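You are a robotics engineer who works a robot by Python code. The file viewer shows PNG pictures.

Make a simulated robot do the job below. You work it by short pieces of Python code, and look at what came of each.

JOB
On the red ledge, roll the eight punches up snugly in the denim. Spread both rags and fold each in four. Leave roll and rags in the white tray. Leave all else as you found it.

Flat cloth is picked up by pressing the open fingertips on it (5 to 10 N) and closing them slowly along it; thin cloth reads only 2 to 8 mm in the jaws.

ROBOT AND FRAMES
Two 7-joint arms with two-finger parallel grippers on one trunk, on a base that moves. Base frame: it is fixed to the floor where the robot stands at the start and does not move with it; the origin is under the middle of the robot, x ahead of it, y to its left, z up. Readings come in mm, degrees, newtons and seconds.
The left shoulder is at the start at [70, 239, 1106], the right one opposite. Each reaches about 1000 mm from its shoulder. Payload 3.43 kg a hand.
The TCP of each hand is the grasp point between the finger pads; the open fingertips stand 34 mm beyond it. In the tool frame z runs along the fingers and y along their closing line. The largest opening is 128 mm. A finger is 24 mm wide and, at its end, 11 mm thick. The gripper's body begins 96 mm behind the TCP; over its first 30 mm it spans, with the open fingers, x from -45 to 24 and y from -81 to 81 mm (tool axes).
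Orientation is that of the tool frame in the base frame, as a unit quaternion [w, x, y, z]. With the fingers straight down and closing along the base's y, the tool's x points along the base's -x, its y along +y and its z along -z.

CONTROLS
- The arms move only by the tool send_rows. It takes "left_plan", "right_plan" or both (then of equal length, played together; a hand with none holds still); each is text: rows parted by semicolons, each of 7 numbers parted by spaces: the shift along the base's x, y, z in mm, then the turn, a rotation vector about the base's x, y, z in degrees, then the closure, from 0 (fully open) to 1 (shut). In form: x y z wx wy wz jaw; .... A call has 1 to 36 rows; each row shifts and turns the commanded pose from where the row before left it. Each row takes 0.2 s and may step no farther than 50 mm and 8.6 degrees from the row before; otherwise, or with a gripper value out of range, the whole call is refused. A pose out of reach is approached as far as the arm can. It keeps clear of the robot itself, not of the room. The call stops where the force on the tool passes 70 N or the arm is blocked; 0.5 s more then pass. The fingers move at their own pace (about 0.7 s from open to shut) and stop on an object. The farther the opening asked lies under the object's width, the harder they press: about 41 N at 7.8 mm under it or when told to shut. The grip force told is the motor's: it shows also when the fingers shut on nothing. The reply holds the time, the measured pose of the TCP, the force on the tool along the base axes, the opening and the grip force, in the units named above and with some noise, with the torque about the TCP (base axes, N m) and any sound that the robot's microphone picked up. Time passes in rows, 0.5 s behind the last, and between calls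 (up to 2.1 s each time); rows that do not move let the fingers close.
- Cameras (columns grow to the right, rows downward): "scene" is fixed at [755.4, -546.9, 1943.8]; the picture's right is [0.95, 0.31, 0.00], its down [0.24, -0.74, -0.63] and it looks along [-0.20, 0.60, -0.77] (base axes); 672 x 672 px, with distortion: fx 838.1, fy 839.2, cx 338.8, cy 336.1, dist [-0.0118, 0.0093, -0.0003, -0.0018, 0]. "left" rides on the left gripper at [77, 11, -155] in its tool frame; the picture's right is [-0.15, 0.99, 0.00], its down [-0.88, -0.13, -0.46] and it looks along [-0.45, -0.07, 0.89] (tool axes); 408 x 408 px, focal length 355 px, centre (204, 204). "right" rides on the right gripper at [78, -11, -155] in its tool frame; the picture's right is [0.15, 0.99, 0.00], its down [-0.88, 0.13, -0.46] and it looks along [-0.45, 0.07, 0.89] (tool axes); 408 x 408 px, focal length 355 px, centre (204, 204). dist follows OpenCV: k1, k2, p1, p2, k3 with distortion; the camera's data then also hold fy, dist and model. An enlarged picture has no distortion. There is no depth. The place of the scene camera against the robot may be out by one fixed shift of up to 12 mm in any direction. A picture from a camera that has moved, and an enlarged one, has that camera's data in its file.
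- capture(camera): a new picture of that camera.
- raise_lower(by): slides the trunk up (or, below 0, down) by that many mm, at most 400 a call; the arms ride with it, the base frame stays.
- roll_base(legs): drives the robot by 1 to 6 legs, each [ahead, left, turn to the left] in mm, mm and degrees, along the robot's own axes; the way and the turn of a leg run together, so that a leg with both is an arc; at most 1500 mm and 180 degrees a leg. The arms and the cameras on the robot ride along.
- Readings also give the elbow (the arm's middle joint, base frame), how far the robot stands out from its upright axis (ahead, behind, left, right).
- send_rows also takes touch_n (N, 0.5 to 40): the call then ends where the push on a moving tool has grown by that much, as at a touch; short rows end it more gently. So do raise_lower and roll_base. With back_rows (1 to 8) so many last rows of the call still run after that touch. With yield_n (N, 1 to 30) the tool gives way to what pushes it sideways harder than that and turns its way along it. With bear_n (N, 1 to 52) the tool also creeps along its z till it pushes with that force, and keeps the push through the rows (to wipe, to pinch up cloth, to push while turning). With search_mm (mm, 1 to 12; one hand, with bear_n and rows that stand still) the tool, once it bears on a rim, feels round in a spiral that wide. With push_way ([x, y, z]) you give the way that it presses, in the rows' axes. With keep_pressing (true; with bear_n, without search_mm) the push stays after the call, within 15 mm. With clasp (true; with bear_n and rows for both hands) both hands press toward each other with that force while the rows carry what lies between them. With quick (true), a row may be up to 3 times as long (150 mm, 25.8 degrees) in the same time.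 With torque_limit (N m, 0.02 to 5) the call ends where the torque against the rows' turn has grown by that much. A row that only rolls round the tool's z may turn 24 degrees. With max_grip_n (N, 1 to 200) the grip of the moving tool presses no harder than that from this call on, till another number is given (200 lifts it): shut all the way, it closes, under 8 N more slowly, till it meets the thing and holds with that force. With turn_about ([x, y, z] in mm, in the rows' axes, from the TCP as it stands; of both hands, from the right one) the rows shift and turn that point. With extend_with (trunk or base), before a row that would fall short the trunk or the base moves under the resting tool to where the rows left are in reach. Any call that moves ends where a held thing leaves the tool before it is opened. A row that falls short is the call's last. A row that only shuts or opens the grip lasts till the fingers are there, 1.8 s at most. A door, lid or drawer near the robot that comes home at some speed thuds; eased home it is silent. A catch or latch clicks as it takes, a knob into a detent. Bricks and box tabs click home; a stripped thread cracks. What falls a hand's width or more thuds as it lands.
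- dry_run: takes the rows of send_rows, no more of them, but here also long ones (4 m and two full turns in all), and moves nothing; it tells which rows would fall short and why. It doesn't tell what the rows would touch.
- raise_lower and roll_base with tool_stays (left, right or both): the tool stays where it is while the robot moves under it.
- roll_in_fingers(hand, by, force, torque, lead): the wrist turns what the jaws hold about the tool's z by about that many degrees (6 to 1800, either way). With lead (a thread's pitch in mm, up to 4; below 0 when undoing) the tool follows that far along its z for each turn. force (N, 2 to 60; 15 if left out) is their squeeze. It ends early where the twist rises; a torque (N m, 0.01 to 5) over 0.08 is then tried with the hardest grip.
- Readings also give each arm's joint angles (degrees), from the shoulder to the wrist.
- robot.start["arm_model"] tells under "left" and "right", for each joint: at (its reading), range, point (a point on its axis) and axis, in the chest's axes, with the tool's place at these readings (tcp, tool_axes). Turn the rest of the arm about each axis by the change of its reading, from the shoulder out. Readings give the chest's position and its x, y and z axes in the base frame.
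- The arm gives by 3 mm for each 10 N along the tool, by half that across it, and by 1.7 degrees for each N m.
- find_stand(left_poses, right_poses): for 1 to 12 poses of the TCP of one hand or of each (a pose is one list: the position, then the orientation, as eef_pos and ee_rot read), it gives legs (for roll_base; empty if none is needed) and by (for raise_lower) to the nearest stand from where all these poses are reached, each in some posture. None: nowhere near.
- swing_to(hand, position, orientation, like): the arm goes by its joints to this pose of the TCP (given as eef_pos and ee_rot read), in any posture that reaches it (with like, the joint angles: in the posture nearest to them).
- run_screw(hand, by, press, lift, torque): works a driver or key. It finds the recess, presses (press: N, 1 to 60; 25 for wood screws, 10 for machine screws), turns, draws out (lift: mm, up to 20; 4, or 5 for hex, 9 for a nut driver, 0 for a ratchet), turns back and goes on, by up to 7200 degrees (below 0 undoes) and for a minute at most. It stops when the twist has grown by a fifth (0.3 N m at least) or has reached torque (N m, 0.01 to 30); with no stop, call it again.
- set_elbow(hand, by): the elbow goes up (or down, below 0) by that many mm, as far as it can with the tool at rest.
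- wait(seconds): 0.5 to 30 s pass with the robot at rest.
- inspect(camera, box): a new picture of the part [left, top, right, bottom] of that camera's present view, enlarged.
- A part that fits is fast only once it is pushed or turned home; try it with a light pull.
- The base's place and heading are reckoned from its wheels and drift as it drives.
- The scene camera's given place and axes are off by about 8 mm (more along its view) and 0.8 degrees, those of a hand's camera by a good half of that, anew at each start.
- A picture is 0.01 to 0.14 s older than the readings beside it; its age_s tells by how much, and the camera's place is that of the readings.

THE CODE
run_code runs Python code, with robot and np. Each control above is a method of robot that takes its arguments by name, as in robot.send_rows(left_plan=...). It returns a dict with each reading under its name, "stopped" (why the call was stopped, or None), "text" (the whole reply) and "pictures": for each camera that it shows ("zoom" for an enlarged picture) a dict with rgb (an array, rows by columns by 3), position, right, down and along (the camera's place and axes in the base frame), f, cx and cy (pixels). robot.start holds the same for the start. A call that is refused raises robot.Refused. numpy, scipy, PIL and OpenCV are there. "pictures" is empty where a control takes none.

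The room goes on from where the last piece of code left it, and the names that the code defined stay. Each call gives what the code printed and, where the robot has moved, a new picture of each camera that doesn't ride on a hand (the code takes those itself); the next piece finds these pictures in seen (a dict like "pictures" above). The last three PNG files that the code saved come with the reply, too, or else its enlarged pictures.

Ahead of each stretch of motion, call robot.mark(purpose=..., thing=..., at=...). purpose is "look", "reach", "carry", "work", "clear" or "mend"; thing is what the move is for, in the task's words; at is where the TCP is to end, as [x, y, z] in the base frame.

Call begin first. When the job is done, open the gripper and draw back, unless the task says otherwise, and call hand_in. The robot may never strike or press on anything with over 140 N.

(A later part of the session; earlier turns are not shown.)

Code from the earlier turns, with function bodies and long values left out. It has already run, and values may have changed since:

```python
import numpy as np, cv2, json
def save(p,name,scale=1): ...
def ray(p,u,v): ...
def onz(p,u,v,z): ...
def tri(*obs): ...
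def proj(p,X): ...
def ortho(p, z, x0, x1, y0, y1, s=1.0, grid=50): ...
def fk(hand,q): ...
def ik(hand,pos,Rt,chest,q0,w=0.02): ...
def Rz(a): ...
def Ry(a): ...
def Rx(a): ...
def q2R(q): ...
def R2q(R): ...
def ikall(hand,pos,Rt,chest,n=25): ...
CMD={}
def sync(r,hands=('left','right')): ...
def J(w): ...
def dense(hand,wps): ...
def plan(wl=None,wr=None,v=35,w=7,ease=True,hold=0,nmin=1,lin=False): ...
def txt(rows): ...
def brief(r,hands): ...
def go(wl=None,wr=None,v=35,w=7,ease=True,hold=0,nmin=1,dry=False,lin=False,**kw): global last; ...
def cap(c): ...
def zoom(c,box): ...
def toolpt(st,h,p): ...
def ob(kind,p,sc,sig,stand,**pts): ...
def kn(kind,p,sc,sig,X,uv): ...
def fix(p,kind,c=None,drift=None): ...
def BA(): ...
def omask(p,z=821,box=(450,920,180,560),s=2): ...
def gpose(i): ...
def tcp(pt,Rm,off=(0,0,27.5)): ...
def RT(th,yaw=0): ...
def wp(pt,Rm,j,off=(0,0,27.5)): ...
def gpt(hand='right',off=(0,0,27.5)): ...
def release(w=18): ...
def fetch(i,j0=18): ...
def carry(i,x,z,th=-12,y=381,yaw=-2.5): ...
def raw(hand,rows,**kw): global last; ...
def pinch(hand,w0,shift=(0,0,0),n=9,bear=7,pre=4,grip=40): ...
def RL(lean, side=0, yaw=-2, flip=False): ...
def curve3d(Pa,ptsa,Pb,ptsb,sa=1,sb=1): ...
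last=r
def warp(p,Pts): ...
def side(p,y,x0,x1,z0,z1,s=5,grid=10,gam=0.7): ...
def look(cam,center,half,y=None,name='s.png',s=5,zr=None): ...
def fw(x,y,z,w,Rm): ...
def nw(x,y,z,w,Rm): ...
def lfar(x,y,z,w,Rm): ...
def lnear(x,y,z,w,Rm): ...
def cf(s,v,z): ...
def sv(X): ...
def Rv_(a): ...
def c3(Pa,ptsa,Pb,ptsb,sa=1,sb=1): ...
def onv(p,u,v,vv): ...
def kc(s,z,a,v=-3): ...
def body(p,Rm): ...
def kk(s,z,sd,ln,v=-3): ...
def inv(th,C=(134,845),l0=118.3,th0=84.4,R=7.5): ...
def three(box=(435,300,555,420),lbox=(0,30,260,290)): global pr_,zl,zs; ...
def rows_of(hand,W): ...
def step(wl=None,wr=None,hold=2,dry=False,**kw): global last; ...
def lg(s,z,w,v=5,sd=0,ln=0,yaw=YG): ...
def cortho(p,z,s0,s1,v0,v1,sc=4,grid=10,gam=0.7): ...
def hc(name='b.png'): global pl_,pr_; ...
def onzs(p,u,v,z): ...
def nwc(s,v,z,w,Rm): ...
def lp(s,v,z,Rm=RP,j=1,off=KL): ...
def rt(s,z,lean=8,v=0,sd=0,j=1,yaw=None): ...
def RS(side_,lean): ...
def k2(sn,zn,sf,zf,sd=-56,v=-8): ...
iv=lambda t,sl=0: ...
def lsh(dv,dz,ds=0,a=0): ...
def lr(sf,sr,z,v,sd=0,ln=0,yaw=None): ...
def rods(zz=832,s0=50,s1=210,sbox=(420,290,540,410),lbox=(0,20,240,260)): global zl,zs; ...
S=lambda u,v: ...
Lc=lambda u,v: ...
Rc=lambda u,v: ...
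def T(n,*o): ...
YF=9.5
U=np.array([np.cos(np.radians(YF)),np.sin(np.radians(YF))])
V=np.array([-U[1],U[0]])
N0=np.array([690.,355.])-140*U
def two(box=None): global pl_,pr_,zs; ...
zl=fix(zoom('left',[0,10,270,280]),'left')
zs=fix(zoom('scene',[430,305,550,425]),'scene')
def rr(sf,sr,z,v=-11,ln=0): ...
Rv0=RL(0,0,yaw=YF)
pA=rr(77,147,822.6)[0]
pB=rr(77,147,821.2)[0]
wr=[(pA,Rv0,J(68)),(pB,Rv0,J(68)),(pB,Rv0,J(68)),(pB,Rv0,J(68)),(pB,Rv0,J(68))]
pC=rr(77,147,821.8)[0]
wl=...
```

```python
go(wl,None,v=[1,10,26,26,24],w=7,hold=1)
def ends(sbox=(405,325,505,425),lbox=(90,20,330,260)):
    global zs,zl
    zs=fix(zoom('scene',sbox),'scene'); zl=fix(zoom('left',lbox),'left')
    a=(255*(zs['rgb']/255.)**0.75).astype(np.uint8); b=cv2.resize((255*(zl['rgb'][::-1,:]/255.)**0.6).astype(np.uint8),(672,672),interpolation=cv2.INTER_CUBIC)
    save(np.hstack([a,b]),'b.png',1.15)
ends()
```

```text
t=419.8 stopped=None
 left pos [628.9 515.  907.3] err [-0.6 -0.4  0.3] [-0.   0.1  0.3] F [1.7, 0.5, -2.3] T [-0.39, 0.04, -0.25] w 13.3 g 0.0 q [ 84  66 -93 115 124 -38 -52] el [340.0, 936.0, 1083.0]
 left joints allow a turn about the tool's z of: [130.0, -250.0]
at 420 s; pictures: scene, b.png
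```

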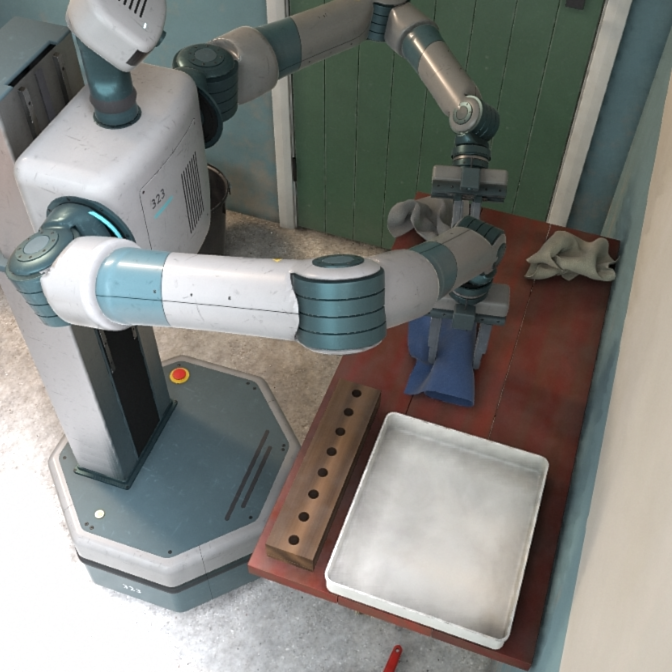

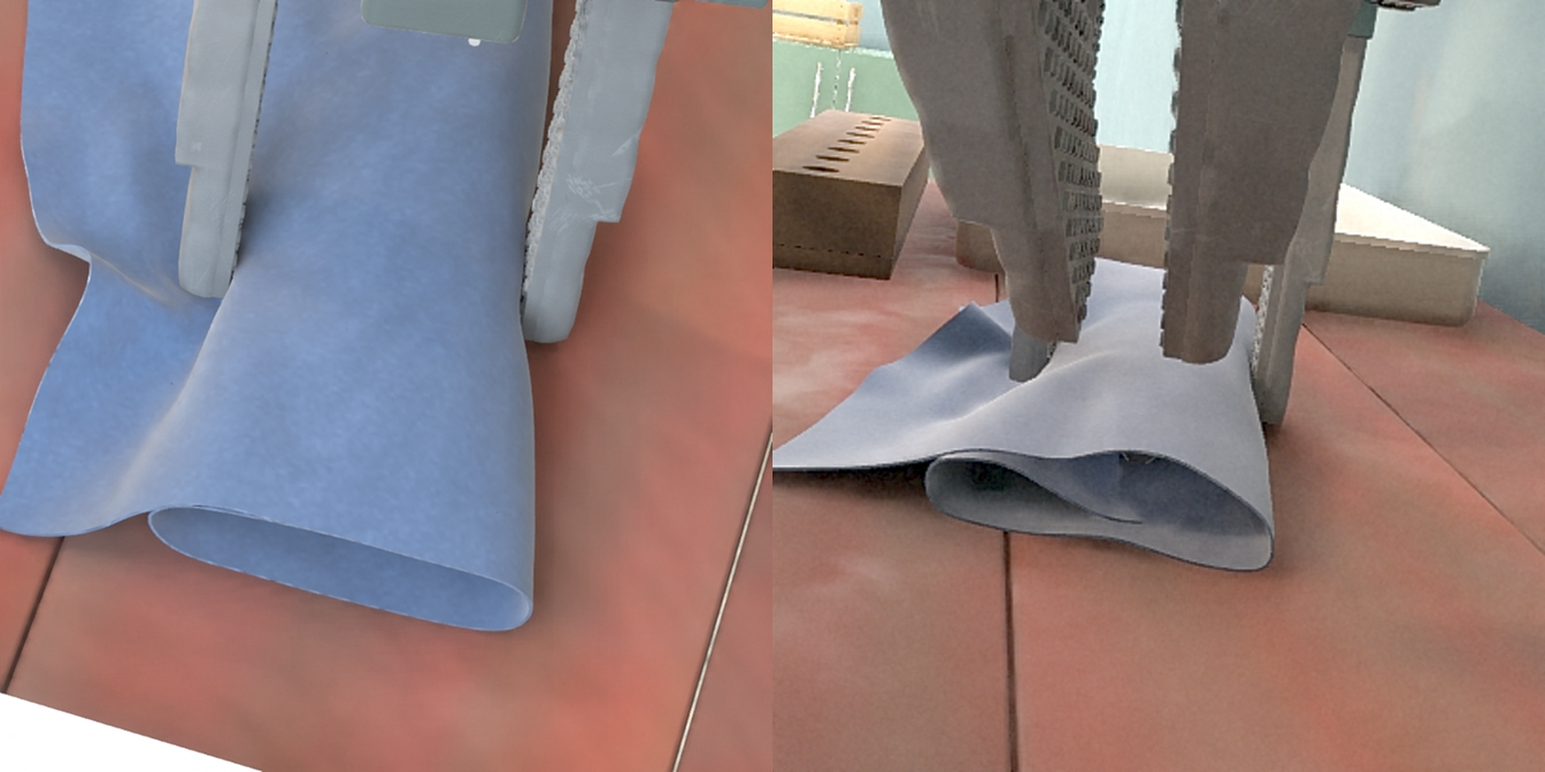

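```python
robot.mark(purpose='carry',thing='denim roll',at=[720,100,860])
def lift(dz,v=1.0,hold=2):
    p,Rm,j=CMD['right']; return go(None,[(p+np.array([0,0,dz]),Rm,1)],v=v,ease=False,hold=hold)
lift(8); print(last['right_mean force']); ends()
```

```text
t=422.8 stopped=None
 right pos [664.6 341.3 869.2] err [0.4 1.8 5.4] [ 0.3  0.2 -0.1] F [-1.7, -1.4, 10.1] T [0.08, 0.17, -0.01] w 39.1 g 40.8 q [ 110    8 -119   92  -69   65  -25] el [548.0, 48.0, 1239.0]
 right joints allow a turn about the tool's z of: [220.0, -150.0]
[-0.57, -0.61, 4.36]
at 423 s; pictures: scene, b.png
```

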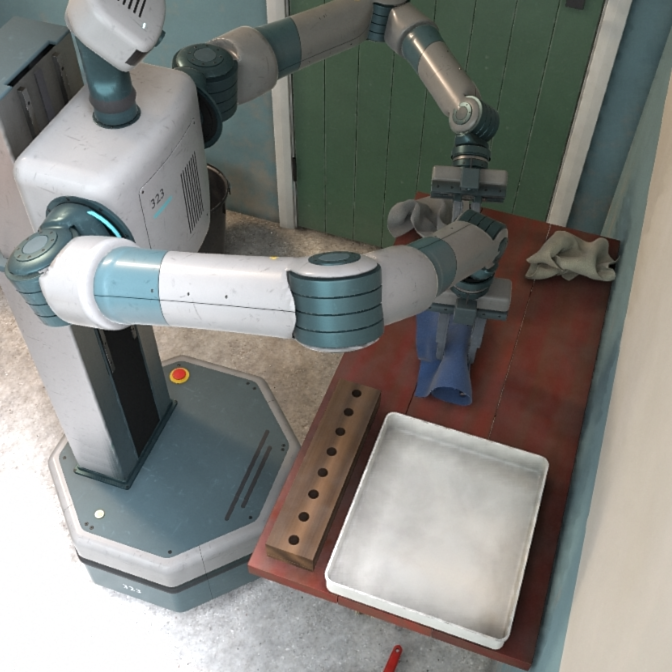

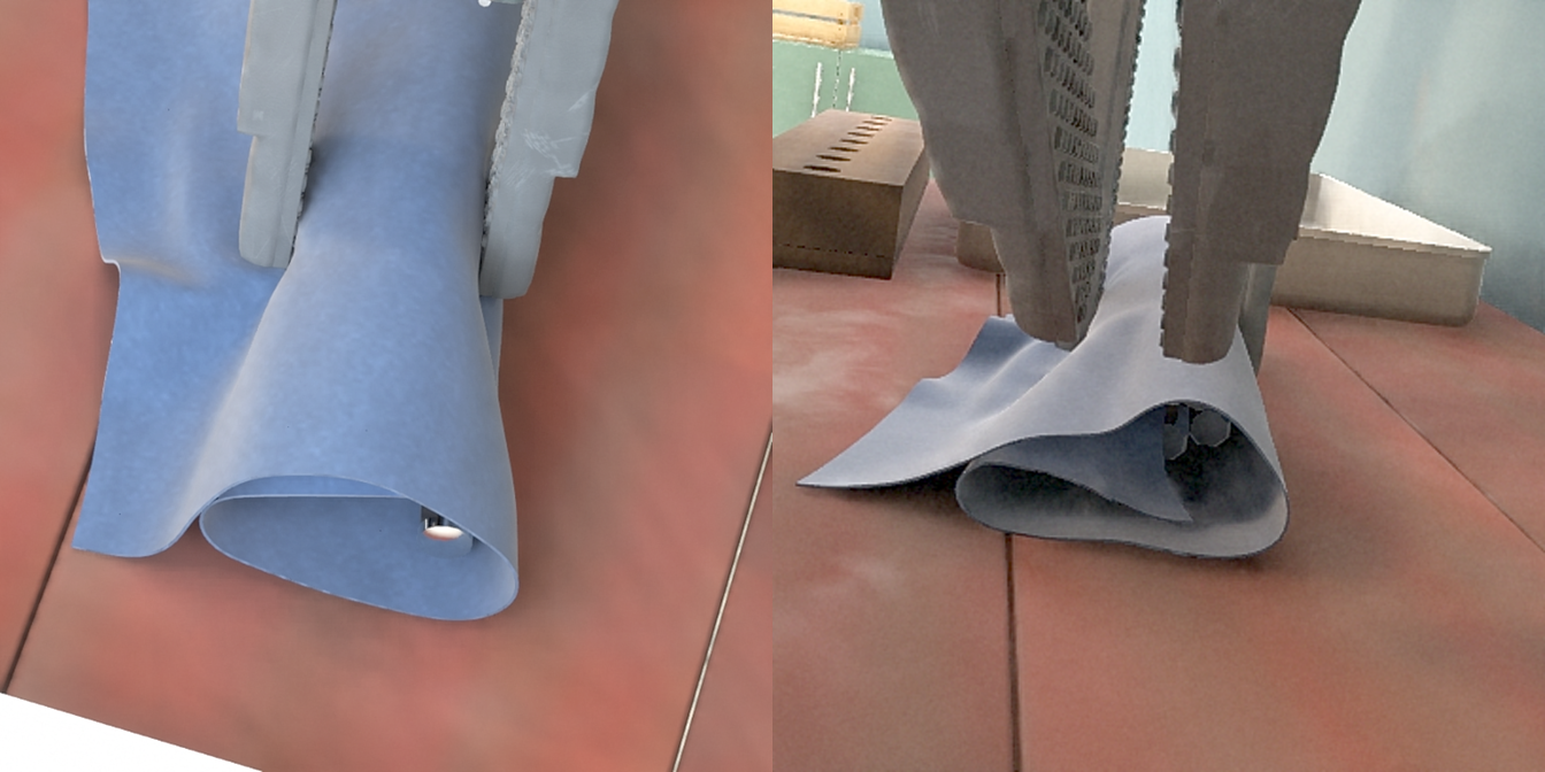

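```python
lift(10); print(last['right_mean force']); ends()
```

```text
t=425.6 stopped=None
 right pos [664.5 340.8 871.9] err [ 0.3  1.3 -1.9] [ 0.3  0.  -0.1] F [1.3, 0.1, -4.8] T [0.05, 0.08, -0.01] w 38.8 g 38.8 q [ 110    8 -119   92  -69   65  -25] el [547.0, 47.0, 1241.0]
 right joints allow a turn about the tool's z of: [220.0, -150.0]
[1.06, -0.31, -4.99]
at 426 s; pictures: scene, b.png
```

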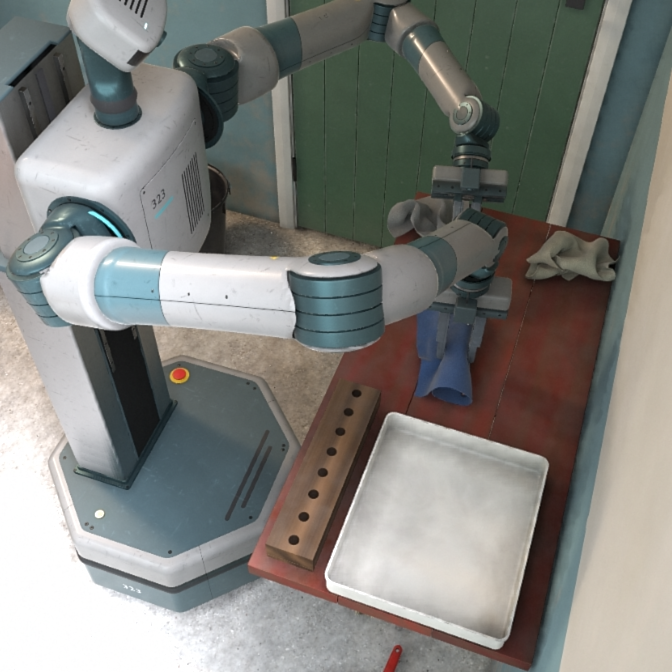

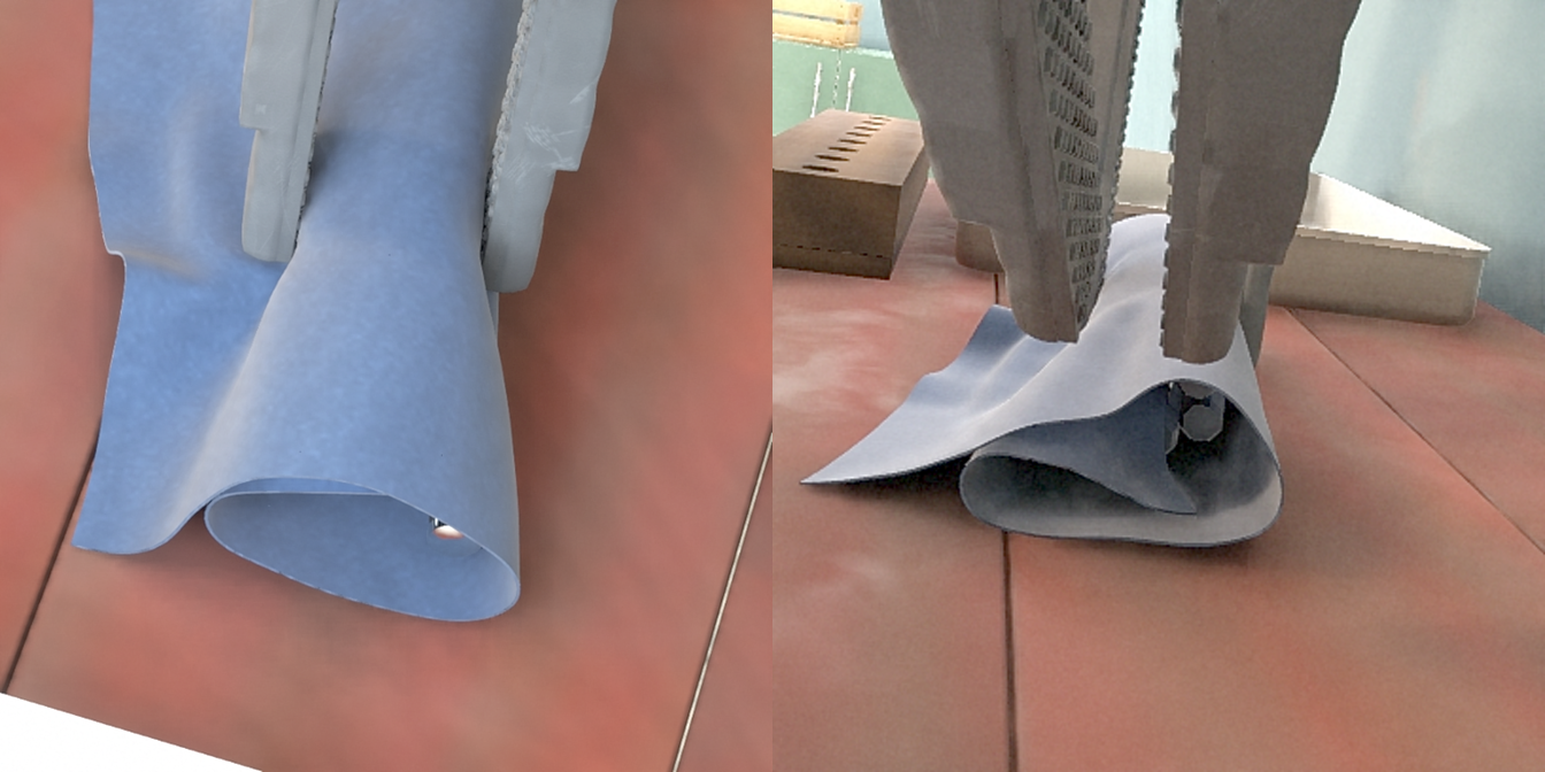

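```python
lift(12); print(last['right_mean force']); ends()
```

```text
t=428.7 stopped=None
 right pos [664.8 340.8 883.8] err [ 0.6  1.3 -2. ] [ 0.2  0.3 -0.1] F [-0.5, -0.5, -6.8] T [0.06, -0.01, -0.02] w 26.5 g 40.5 q [ 111    8 -118   92  -68   66  -26] el [545.0, 45.0, 1247.0]
 right joints allow a turn about the tool's z of: [220.0, -150.0]
[-0.44, -0.06, -6.34]
at 429 s; pictures: scene, b.png
```

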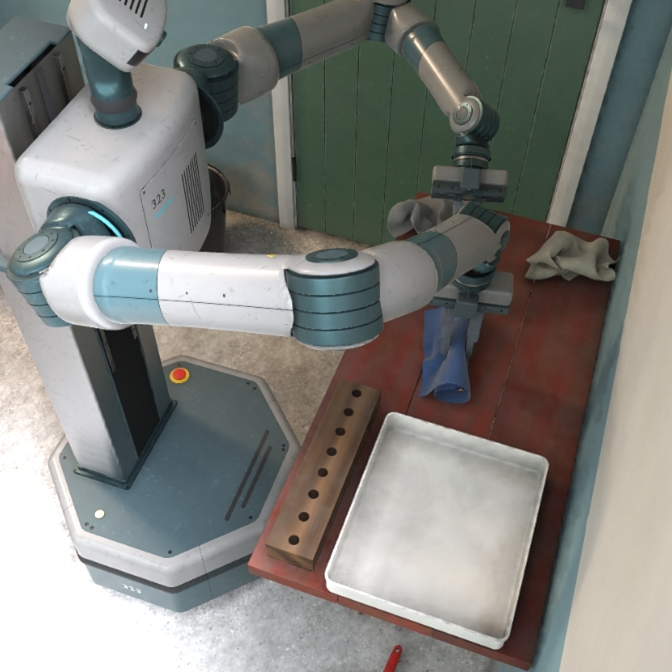

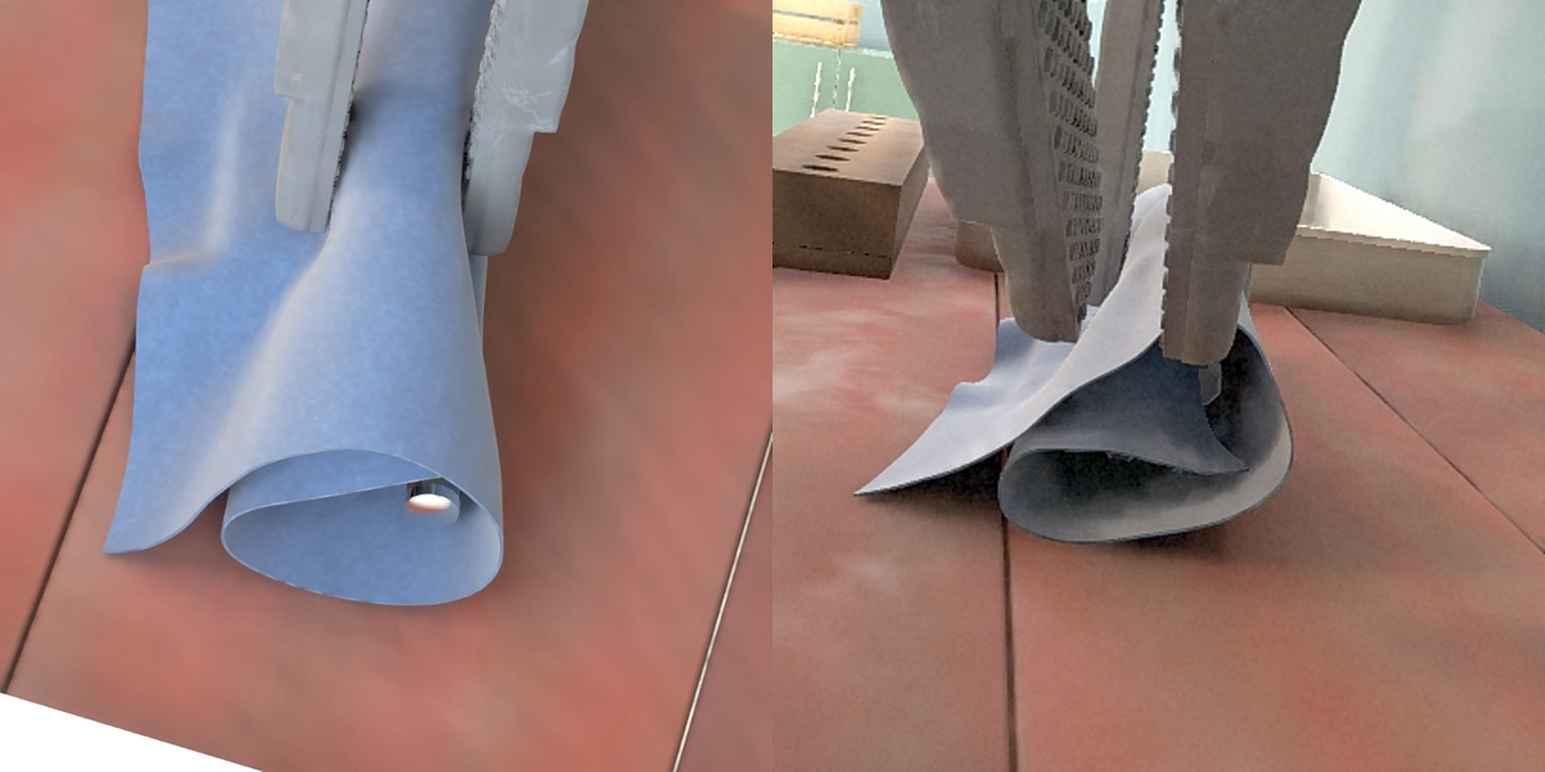

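```python
lift(12,v=1.2); print(last['right_mean force']); ends()
```

```text
t=431.9 stopped=None
 right pos [664.6 340.1 897.8] err [0.4 0.6 0. ] [ 0.4  0.1 -0.1] F [0.0, -0.5, -7.7] T [0.12, 0.0, -0.01] w 26.5 g 40.1 q [ 112    9 -117   92  -67   67  -26] el [542.0, 42.0, 1254.0]
 right joints allow a turn about the tool's z of: [220.0, -150.0]
[0.16, -0.53, -7.76]
at 432 s; pictures: scene, b.png
```

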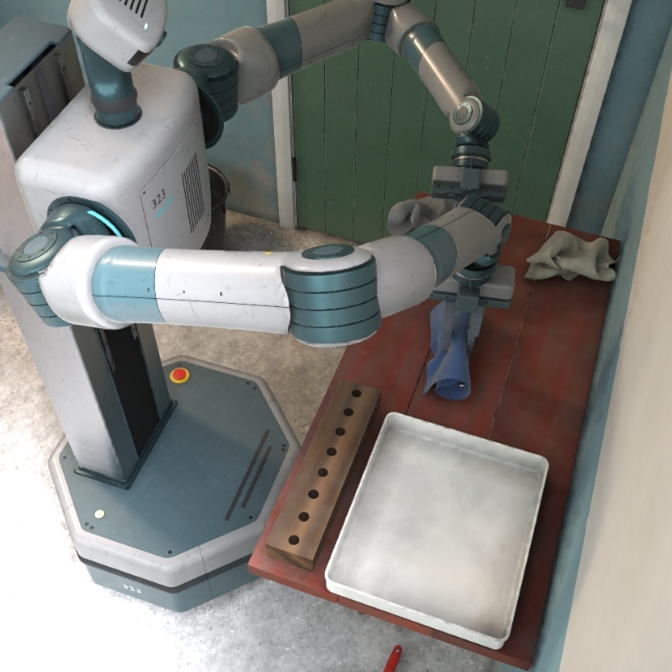

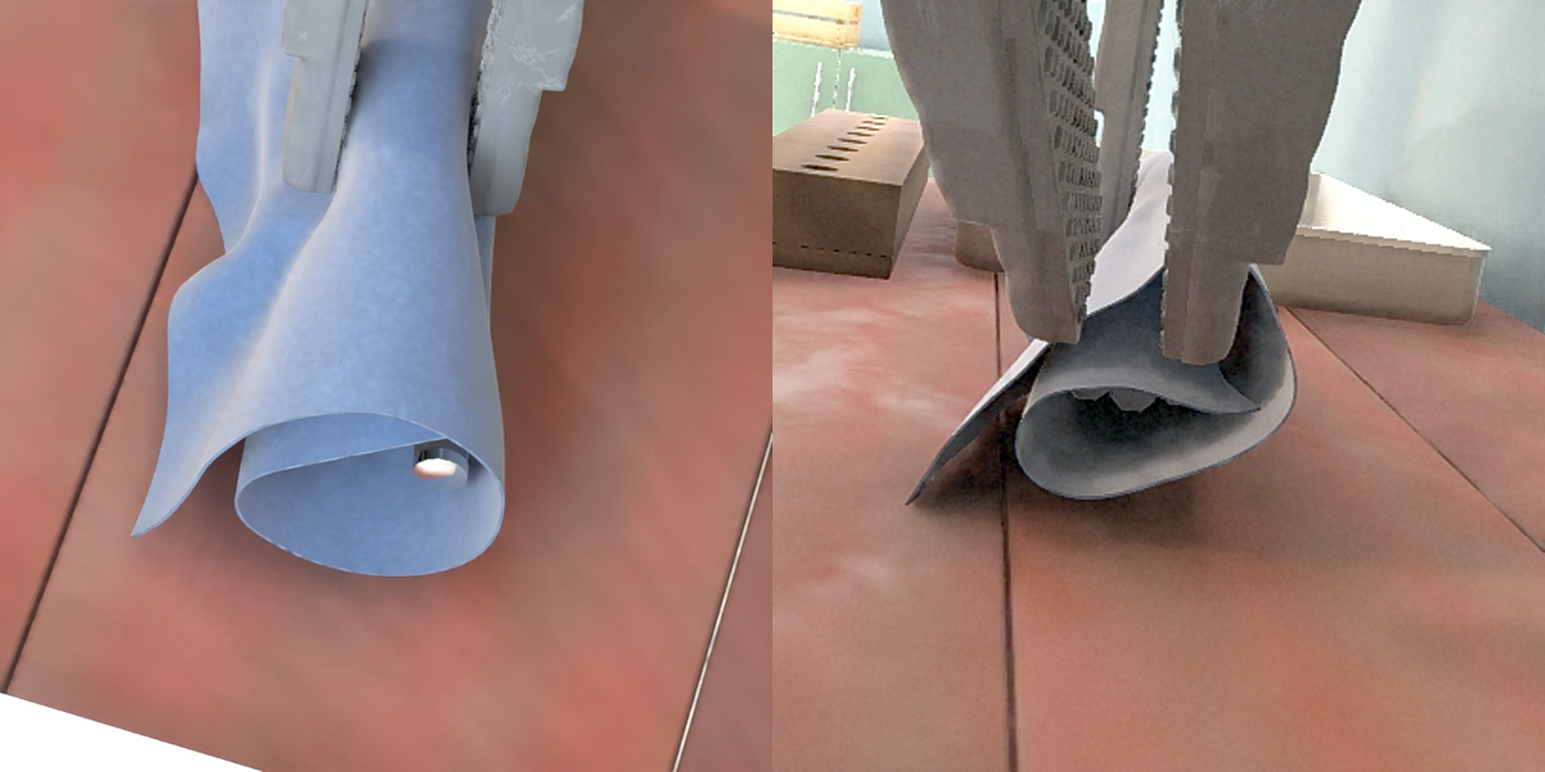

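```python
zl=fix(zoom('left',[140,80,300,260]),'left'); zr=fix(cap('right'),'right')
def vplane(p,v,s0,s1,z0,z1,sc=5,gam=0.6):
    ss=s0+np.arange(int((s1-s0)*sc))/sc; zz=z1-np.arange(int((z1-z0)*sc))/sc
    Z,S_=np.meshgrid(zz,ss,indexing='ij'); XY=N0+S_[...,None]*U+v*V
    im=warp(p,np.concatenate([XY,Z[...,None]],-1)); im=(255*(im/255.)**gam).astype(np.uint8); ov=im.copy()
    for g in range(int(np.ceil(s0/10))*10,int(s1),10): c=int((g-s0)*sc);cv2.line(ov,(c,0),(c,im.shape[0]),(255,255,0),1)
    for g in range(int(np.ceil(z0/10))*10,int(z1),10): c=int((z1-g)*sc);cv2.line(ov,(0,c),(im.shape[1],c),(255,255,0),1)
    im=cv2.addWeighted(im,0.85,ov,0.15,0)
    for g in range(int(np.ceil(s0/10))*10,int(s1),10): cv2.putText(im,str(g),(int((g-s0)*sc)+1,12),0,0.38,(255,255,0),1)
    for g in range(int(np.ceil(z0/10))*10,int(z1),10): cv2.putText(im,str(g),(2,int((z1-g)*sc)-2),0,0.38,(255,255,0),1)
    return im
zl=fix(zoom('left',[90,60,330,300]),'left'); zs=fix(zoom('scene',[405,315,505,415]),'scene')
save(np.hstack([vplane(zl,92,50,160,810,920),vplane(zl,0,50,160,810,920),vplane(zs,-104,50,160,810,920)]),'b.png',1)
save((255*(zr['rgb']/255.)**0.7).astype(np.uint8),'a.png',2.2)
```

```text
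at 432 s; pictures: b.png, a.png
```

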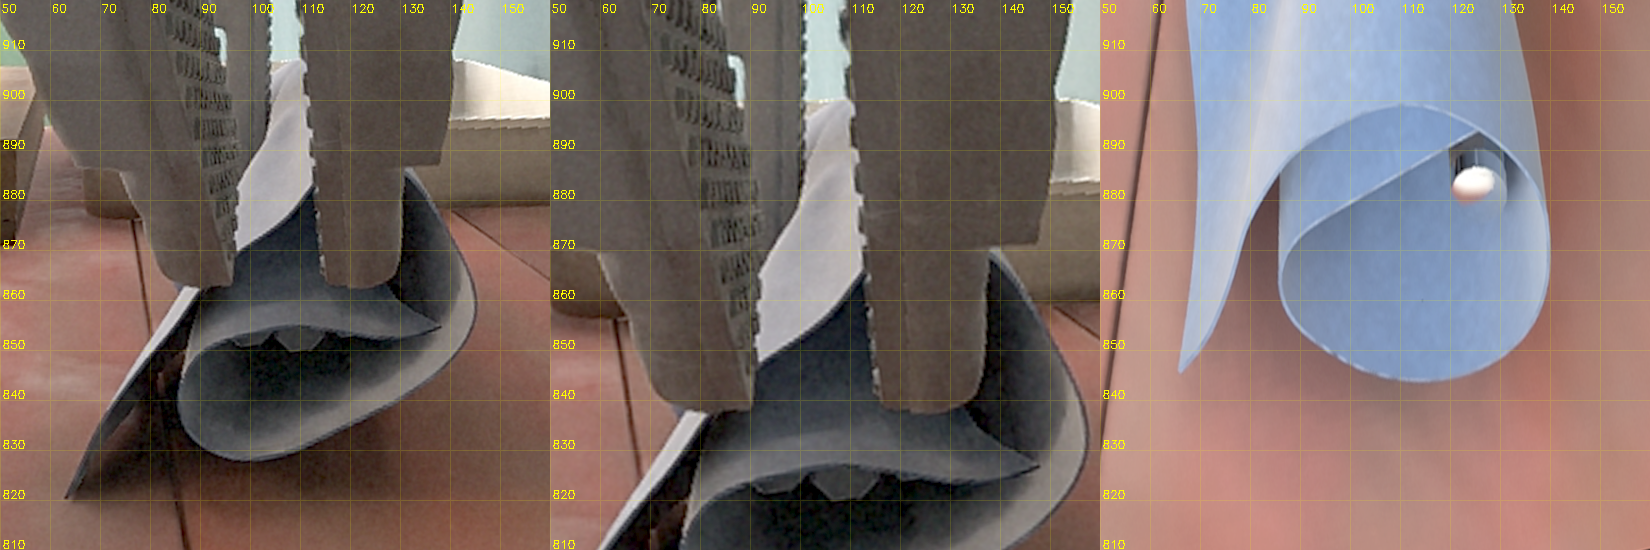

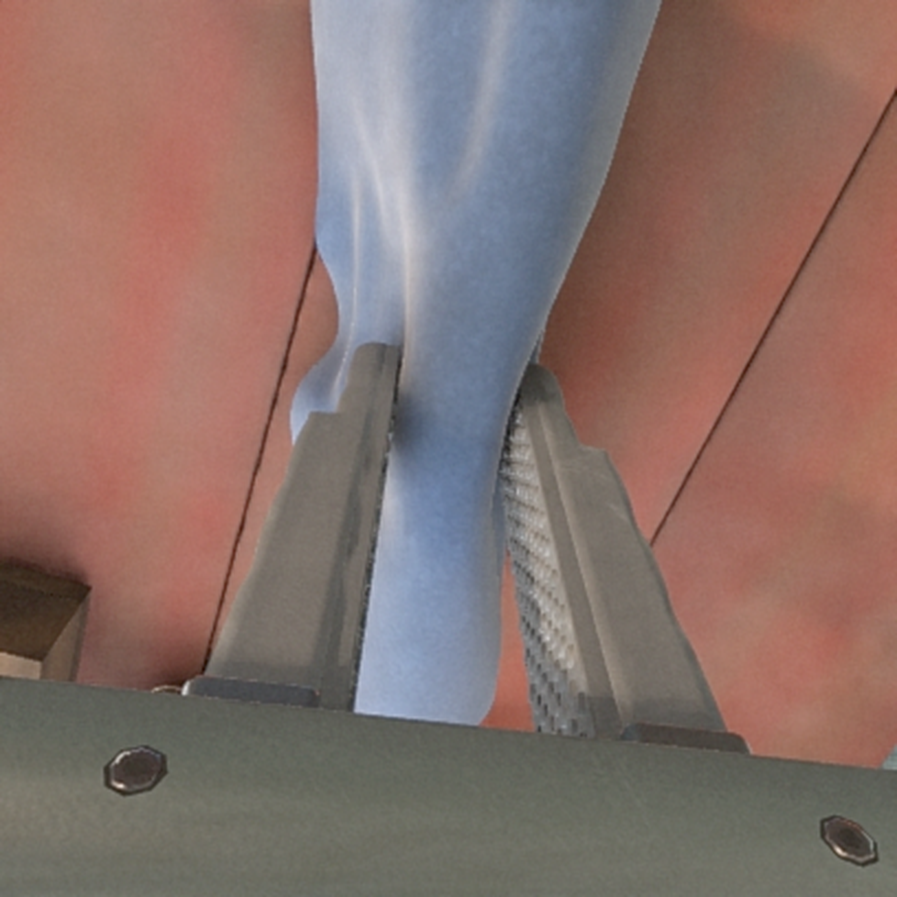

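```python
robot.mark(purpose='work',thing='denim roll',at=[float(x) for x in cf(112,-11,857)])
pc=lambda s,z: rr(s-10,s+10,z)[0]
go(None,[(pc(112,852),Rv0,1),(pc(112,843),Rv0,1)],v=[4,2.5],hold=1); print(last['right_mean force'] if 'right_mean force' in last else '')
ends()
```

```text
t=433.9 stopped=None
 right pos [664.7 340.2 883.1] err [0.5 0.7 6.1] [ 0.4  0.1 -0. ] F [-0.5, -0.4, 7.5] T [0.0, 0.09, 0.0] w 26.2 g 40.4 q [ 111    8 -118   92  -68   66  -26] el [546.0, 44.0, 1244.0]
 right joints allow a turn about the tool's z of: [220.0, -150.0]
at 434 s; pictures: scene, b.png
```

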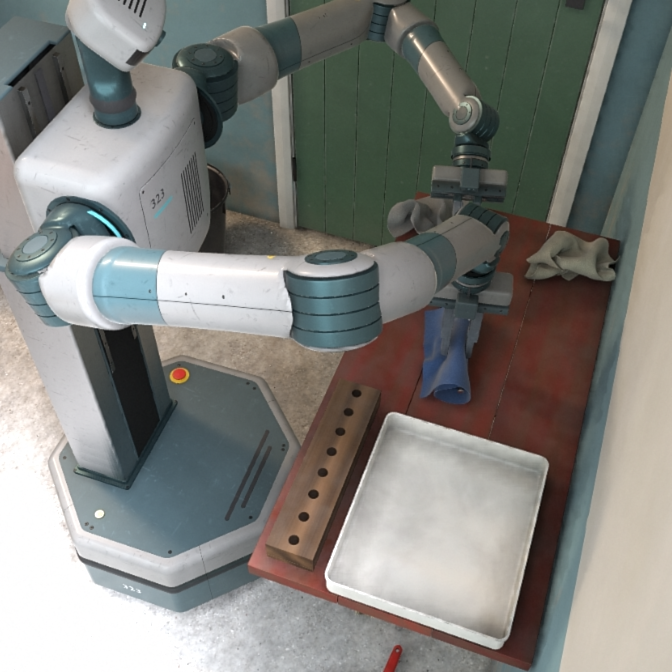

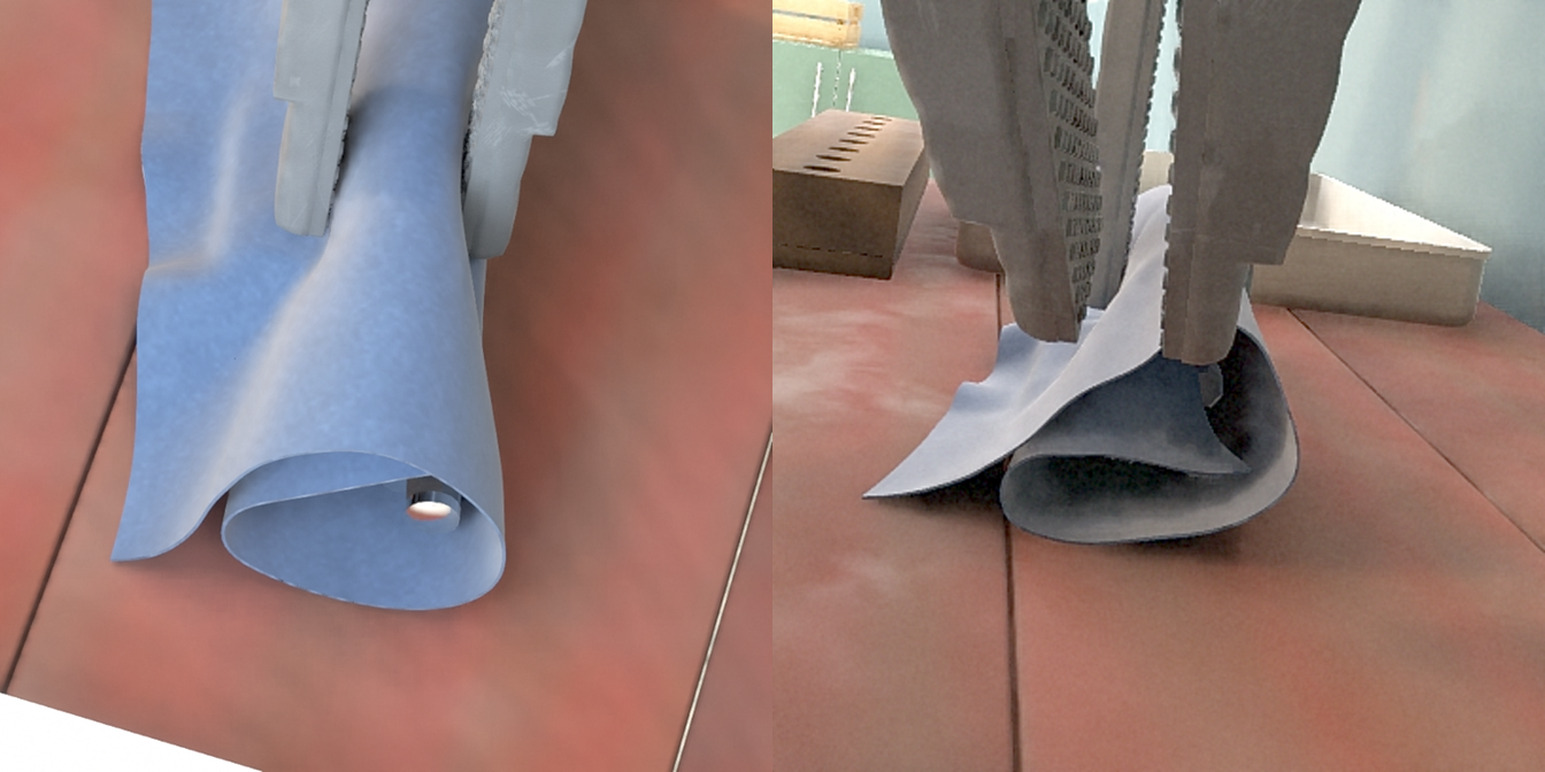

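```python
step(None,[(pc(112,845),Rv0,J(27)),(pc(112,845),Rv0,J(33)),(pc(112,843),Rv0,J(40)),(pc(112,841),Rv0,J(47)),(pc(112,838),Rv0,J(56))],hold=2)
ends(); pr_=fix(cap('right'),'right')
save(np.hstack([cortho(zs,828,20,190,-120,120,4),cortho(pr_,828,20,190,-120,120,4)]),'c.png',1)
```

```text
t=435.9 stopped=None
 right pos [664.6 340.2 872. ] err [0.4 0.7 0. ] [ 0.3  0.  -0. ] F [0.0, -0.2, 1.7] T [0.01, 0.02, 0.0] w 56.4 g 0.1 q [ 111    8 -119   92  -69   65  -25] el [547.0, 47.0, 1242.0]
 right joints allow a turn about the tool's z of: [220.0, -150.0]
at 436 s; pictures: scene, b.png, c.png
```

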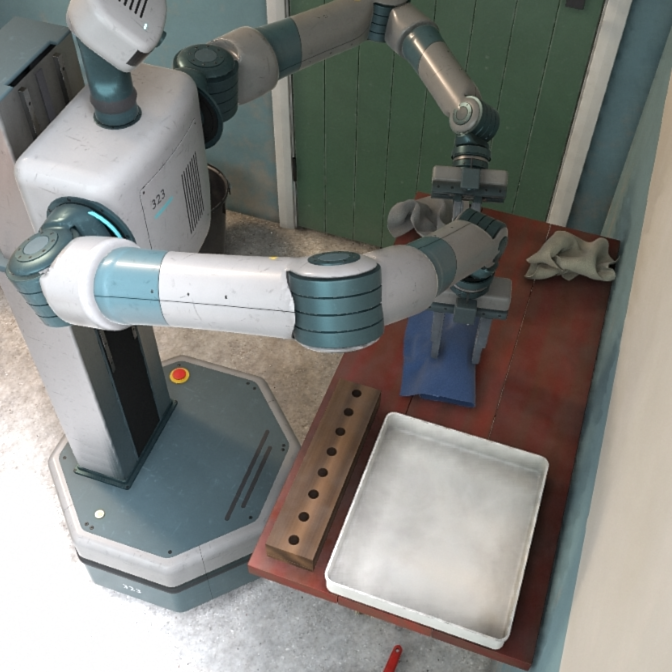

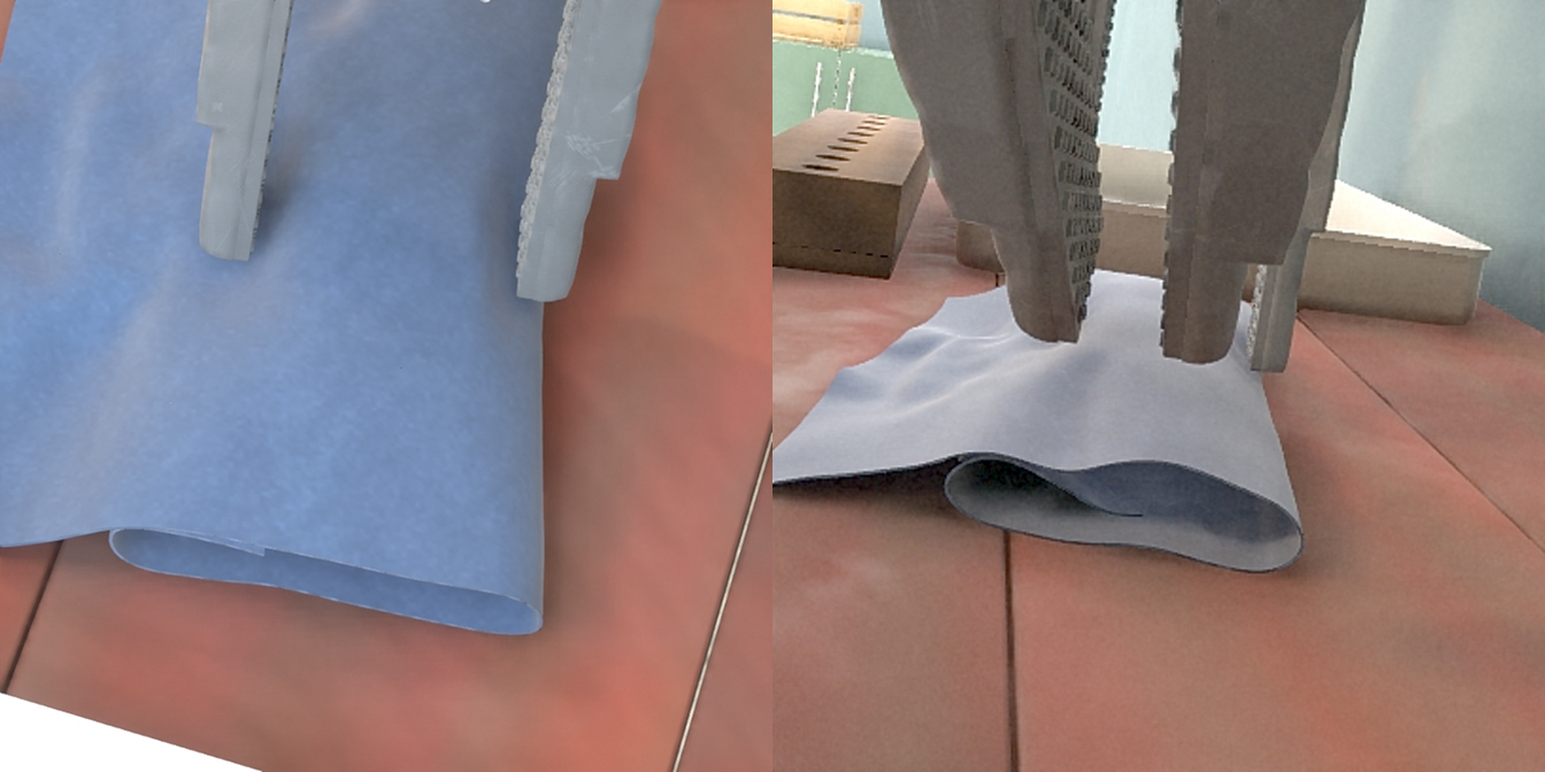

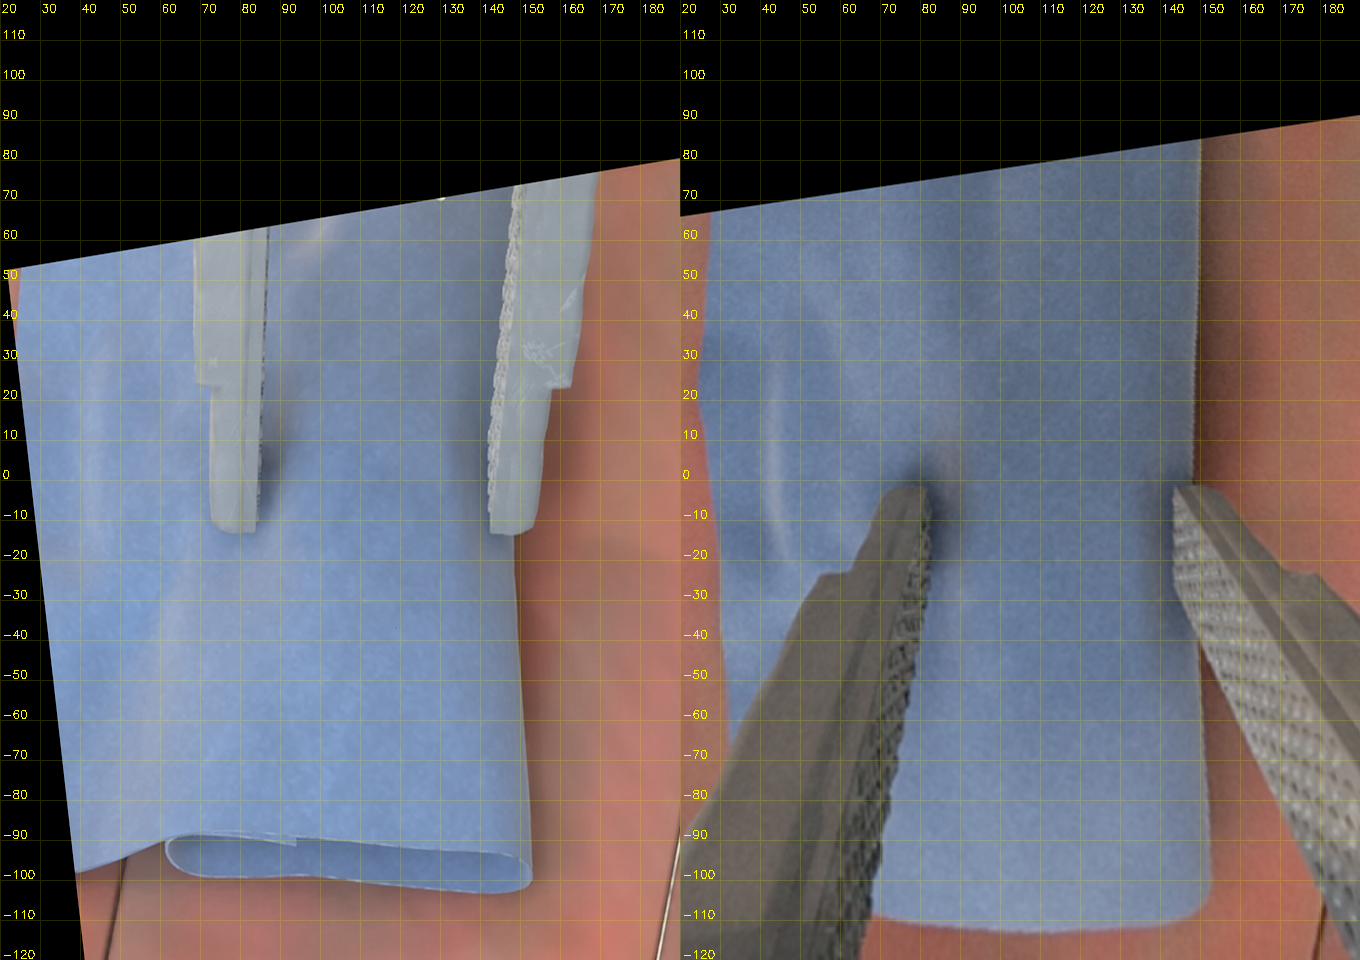

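```python
zl=fix(zoom('left',[20,90,200,270]),'left'); zs=fix(zoom('scene',[385,300,485,410]),'scene'); zr=fix(zoom('right',[0,0,260,260]),'right')
save((255*(zl['rgb']/255.)**0.8).astype(np.uint8),'a.png',2.2); save((255*(zs['rgb']/255.)**0.9).astype(np.uint8),'b.png',1.4); save((255*(zr['rgb']/255.)**0.8).astype(np.uint8),'c.png',2.2)
```

```text
at 436 s; pictures: a.png, b.png, c.png
```

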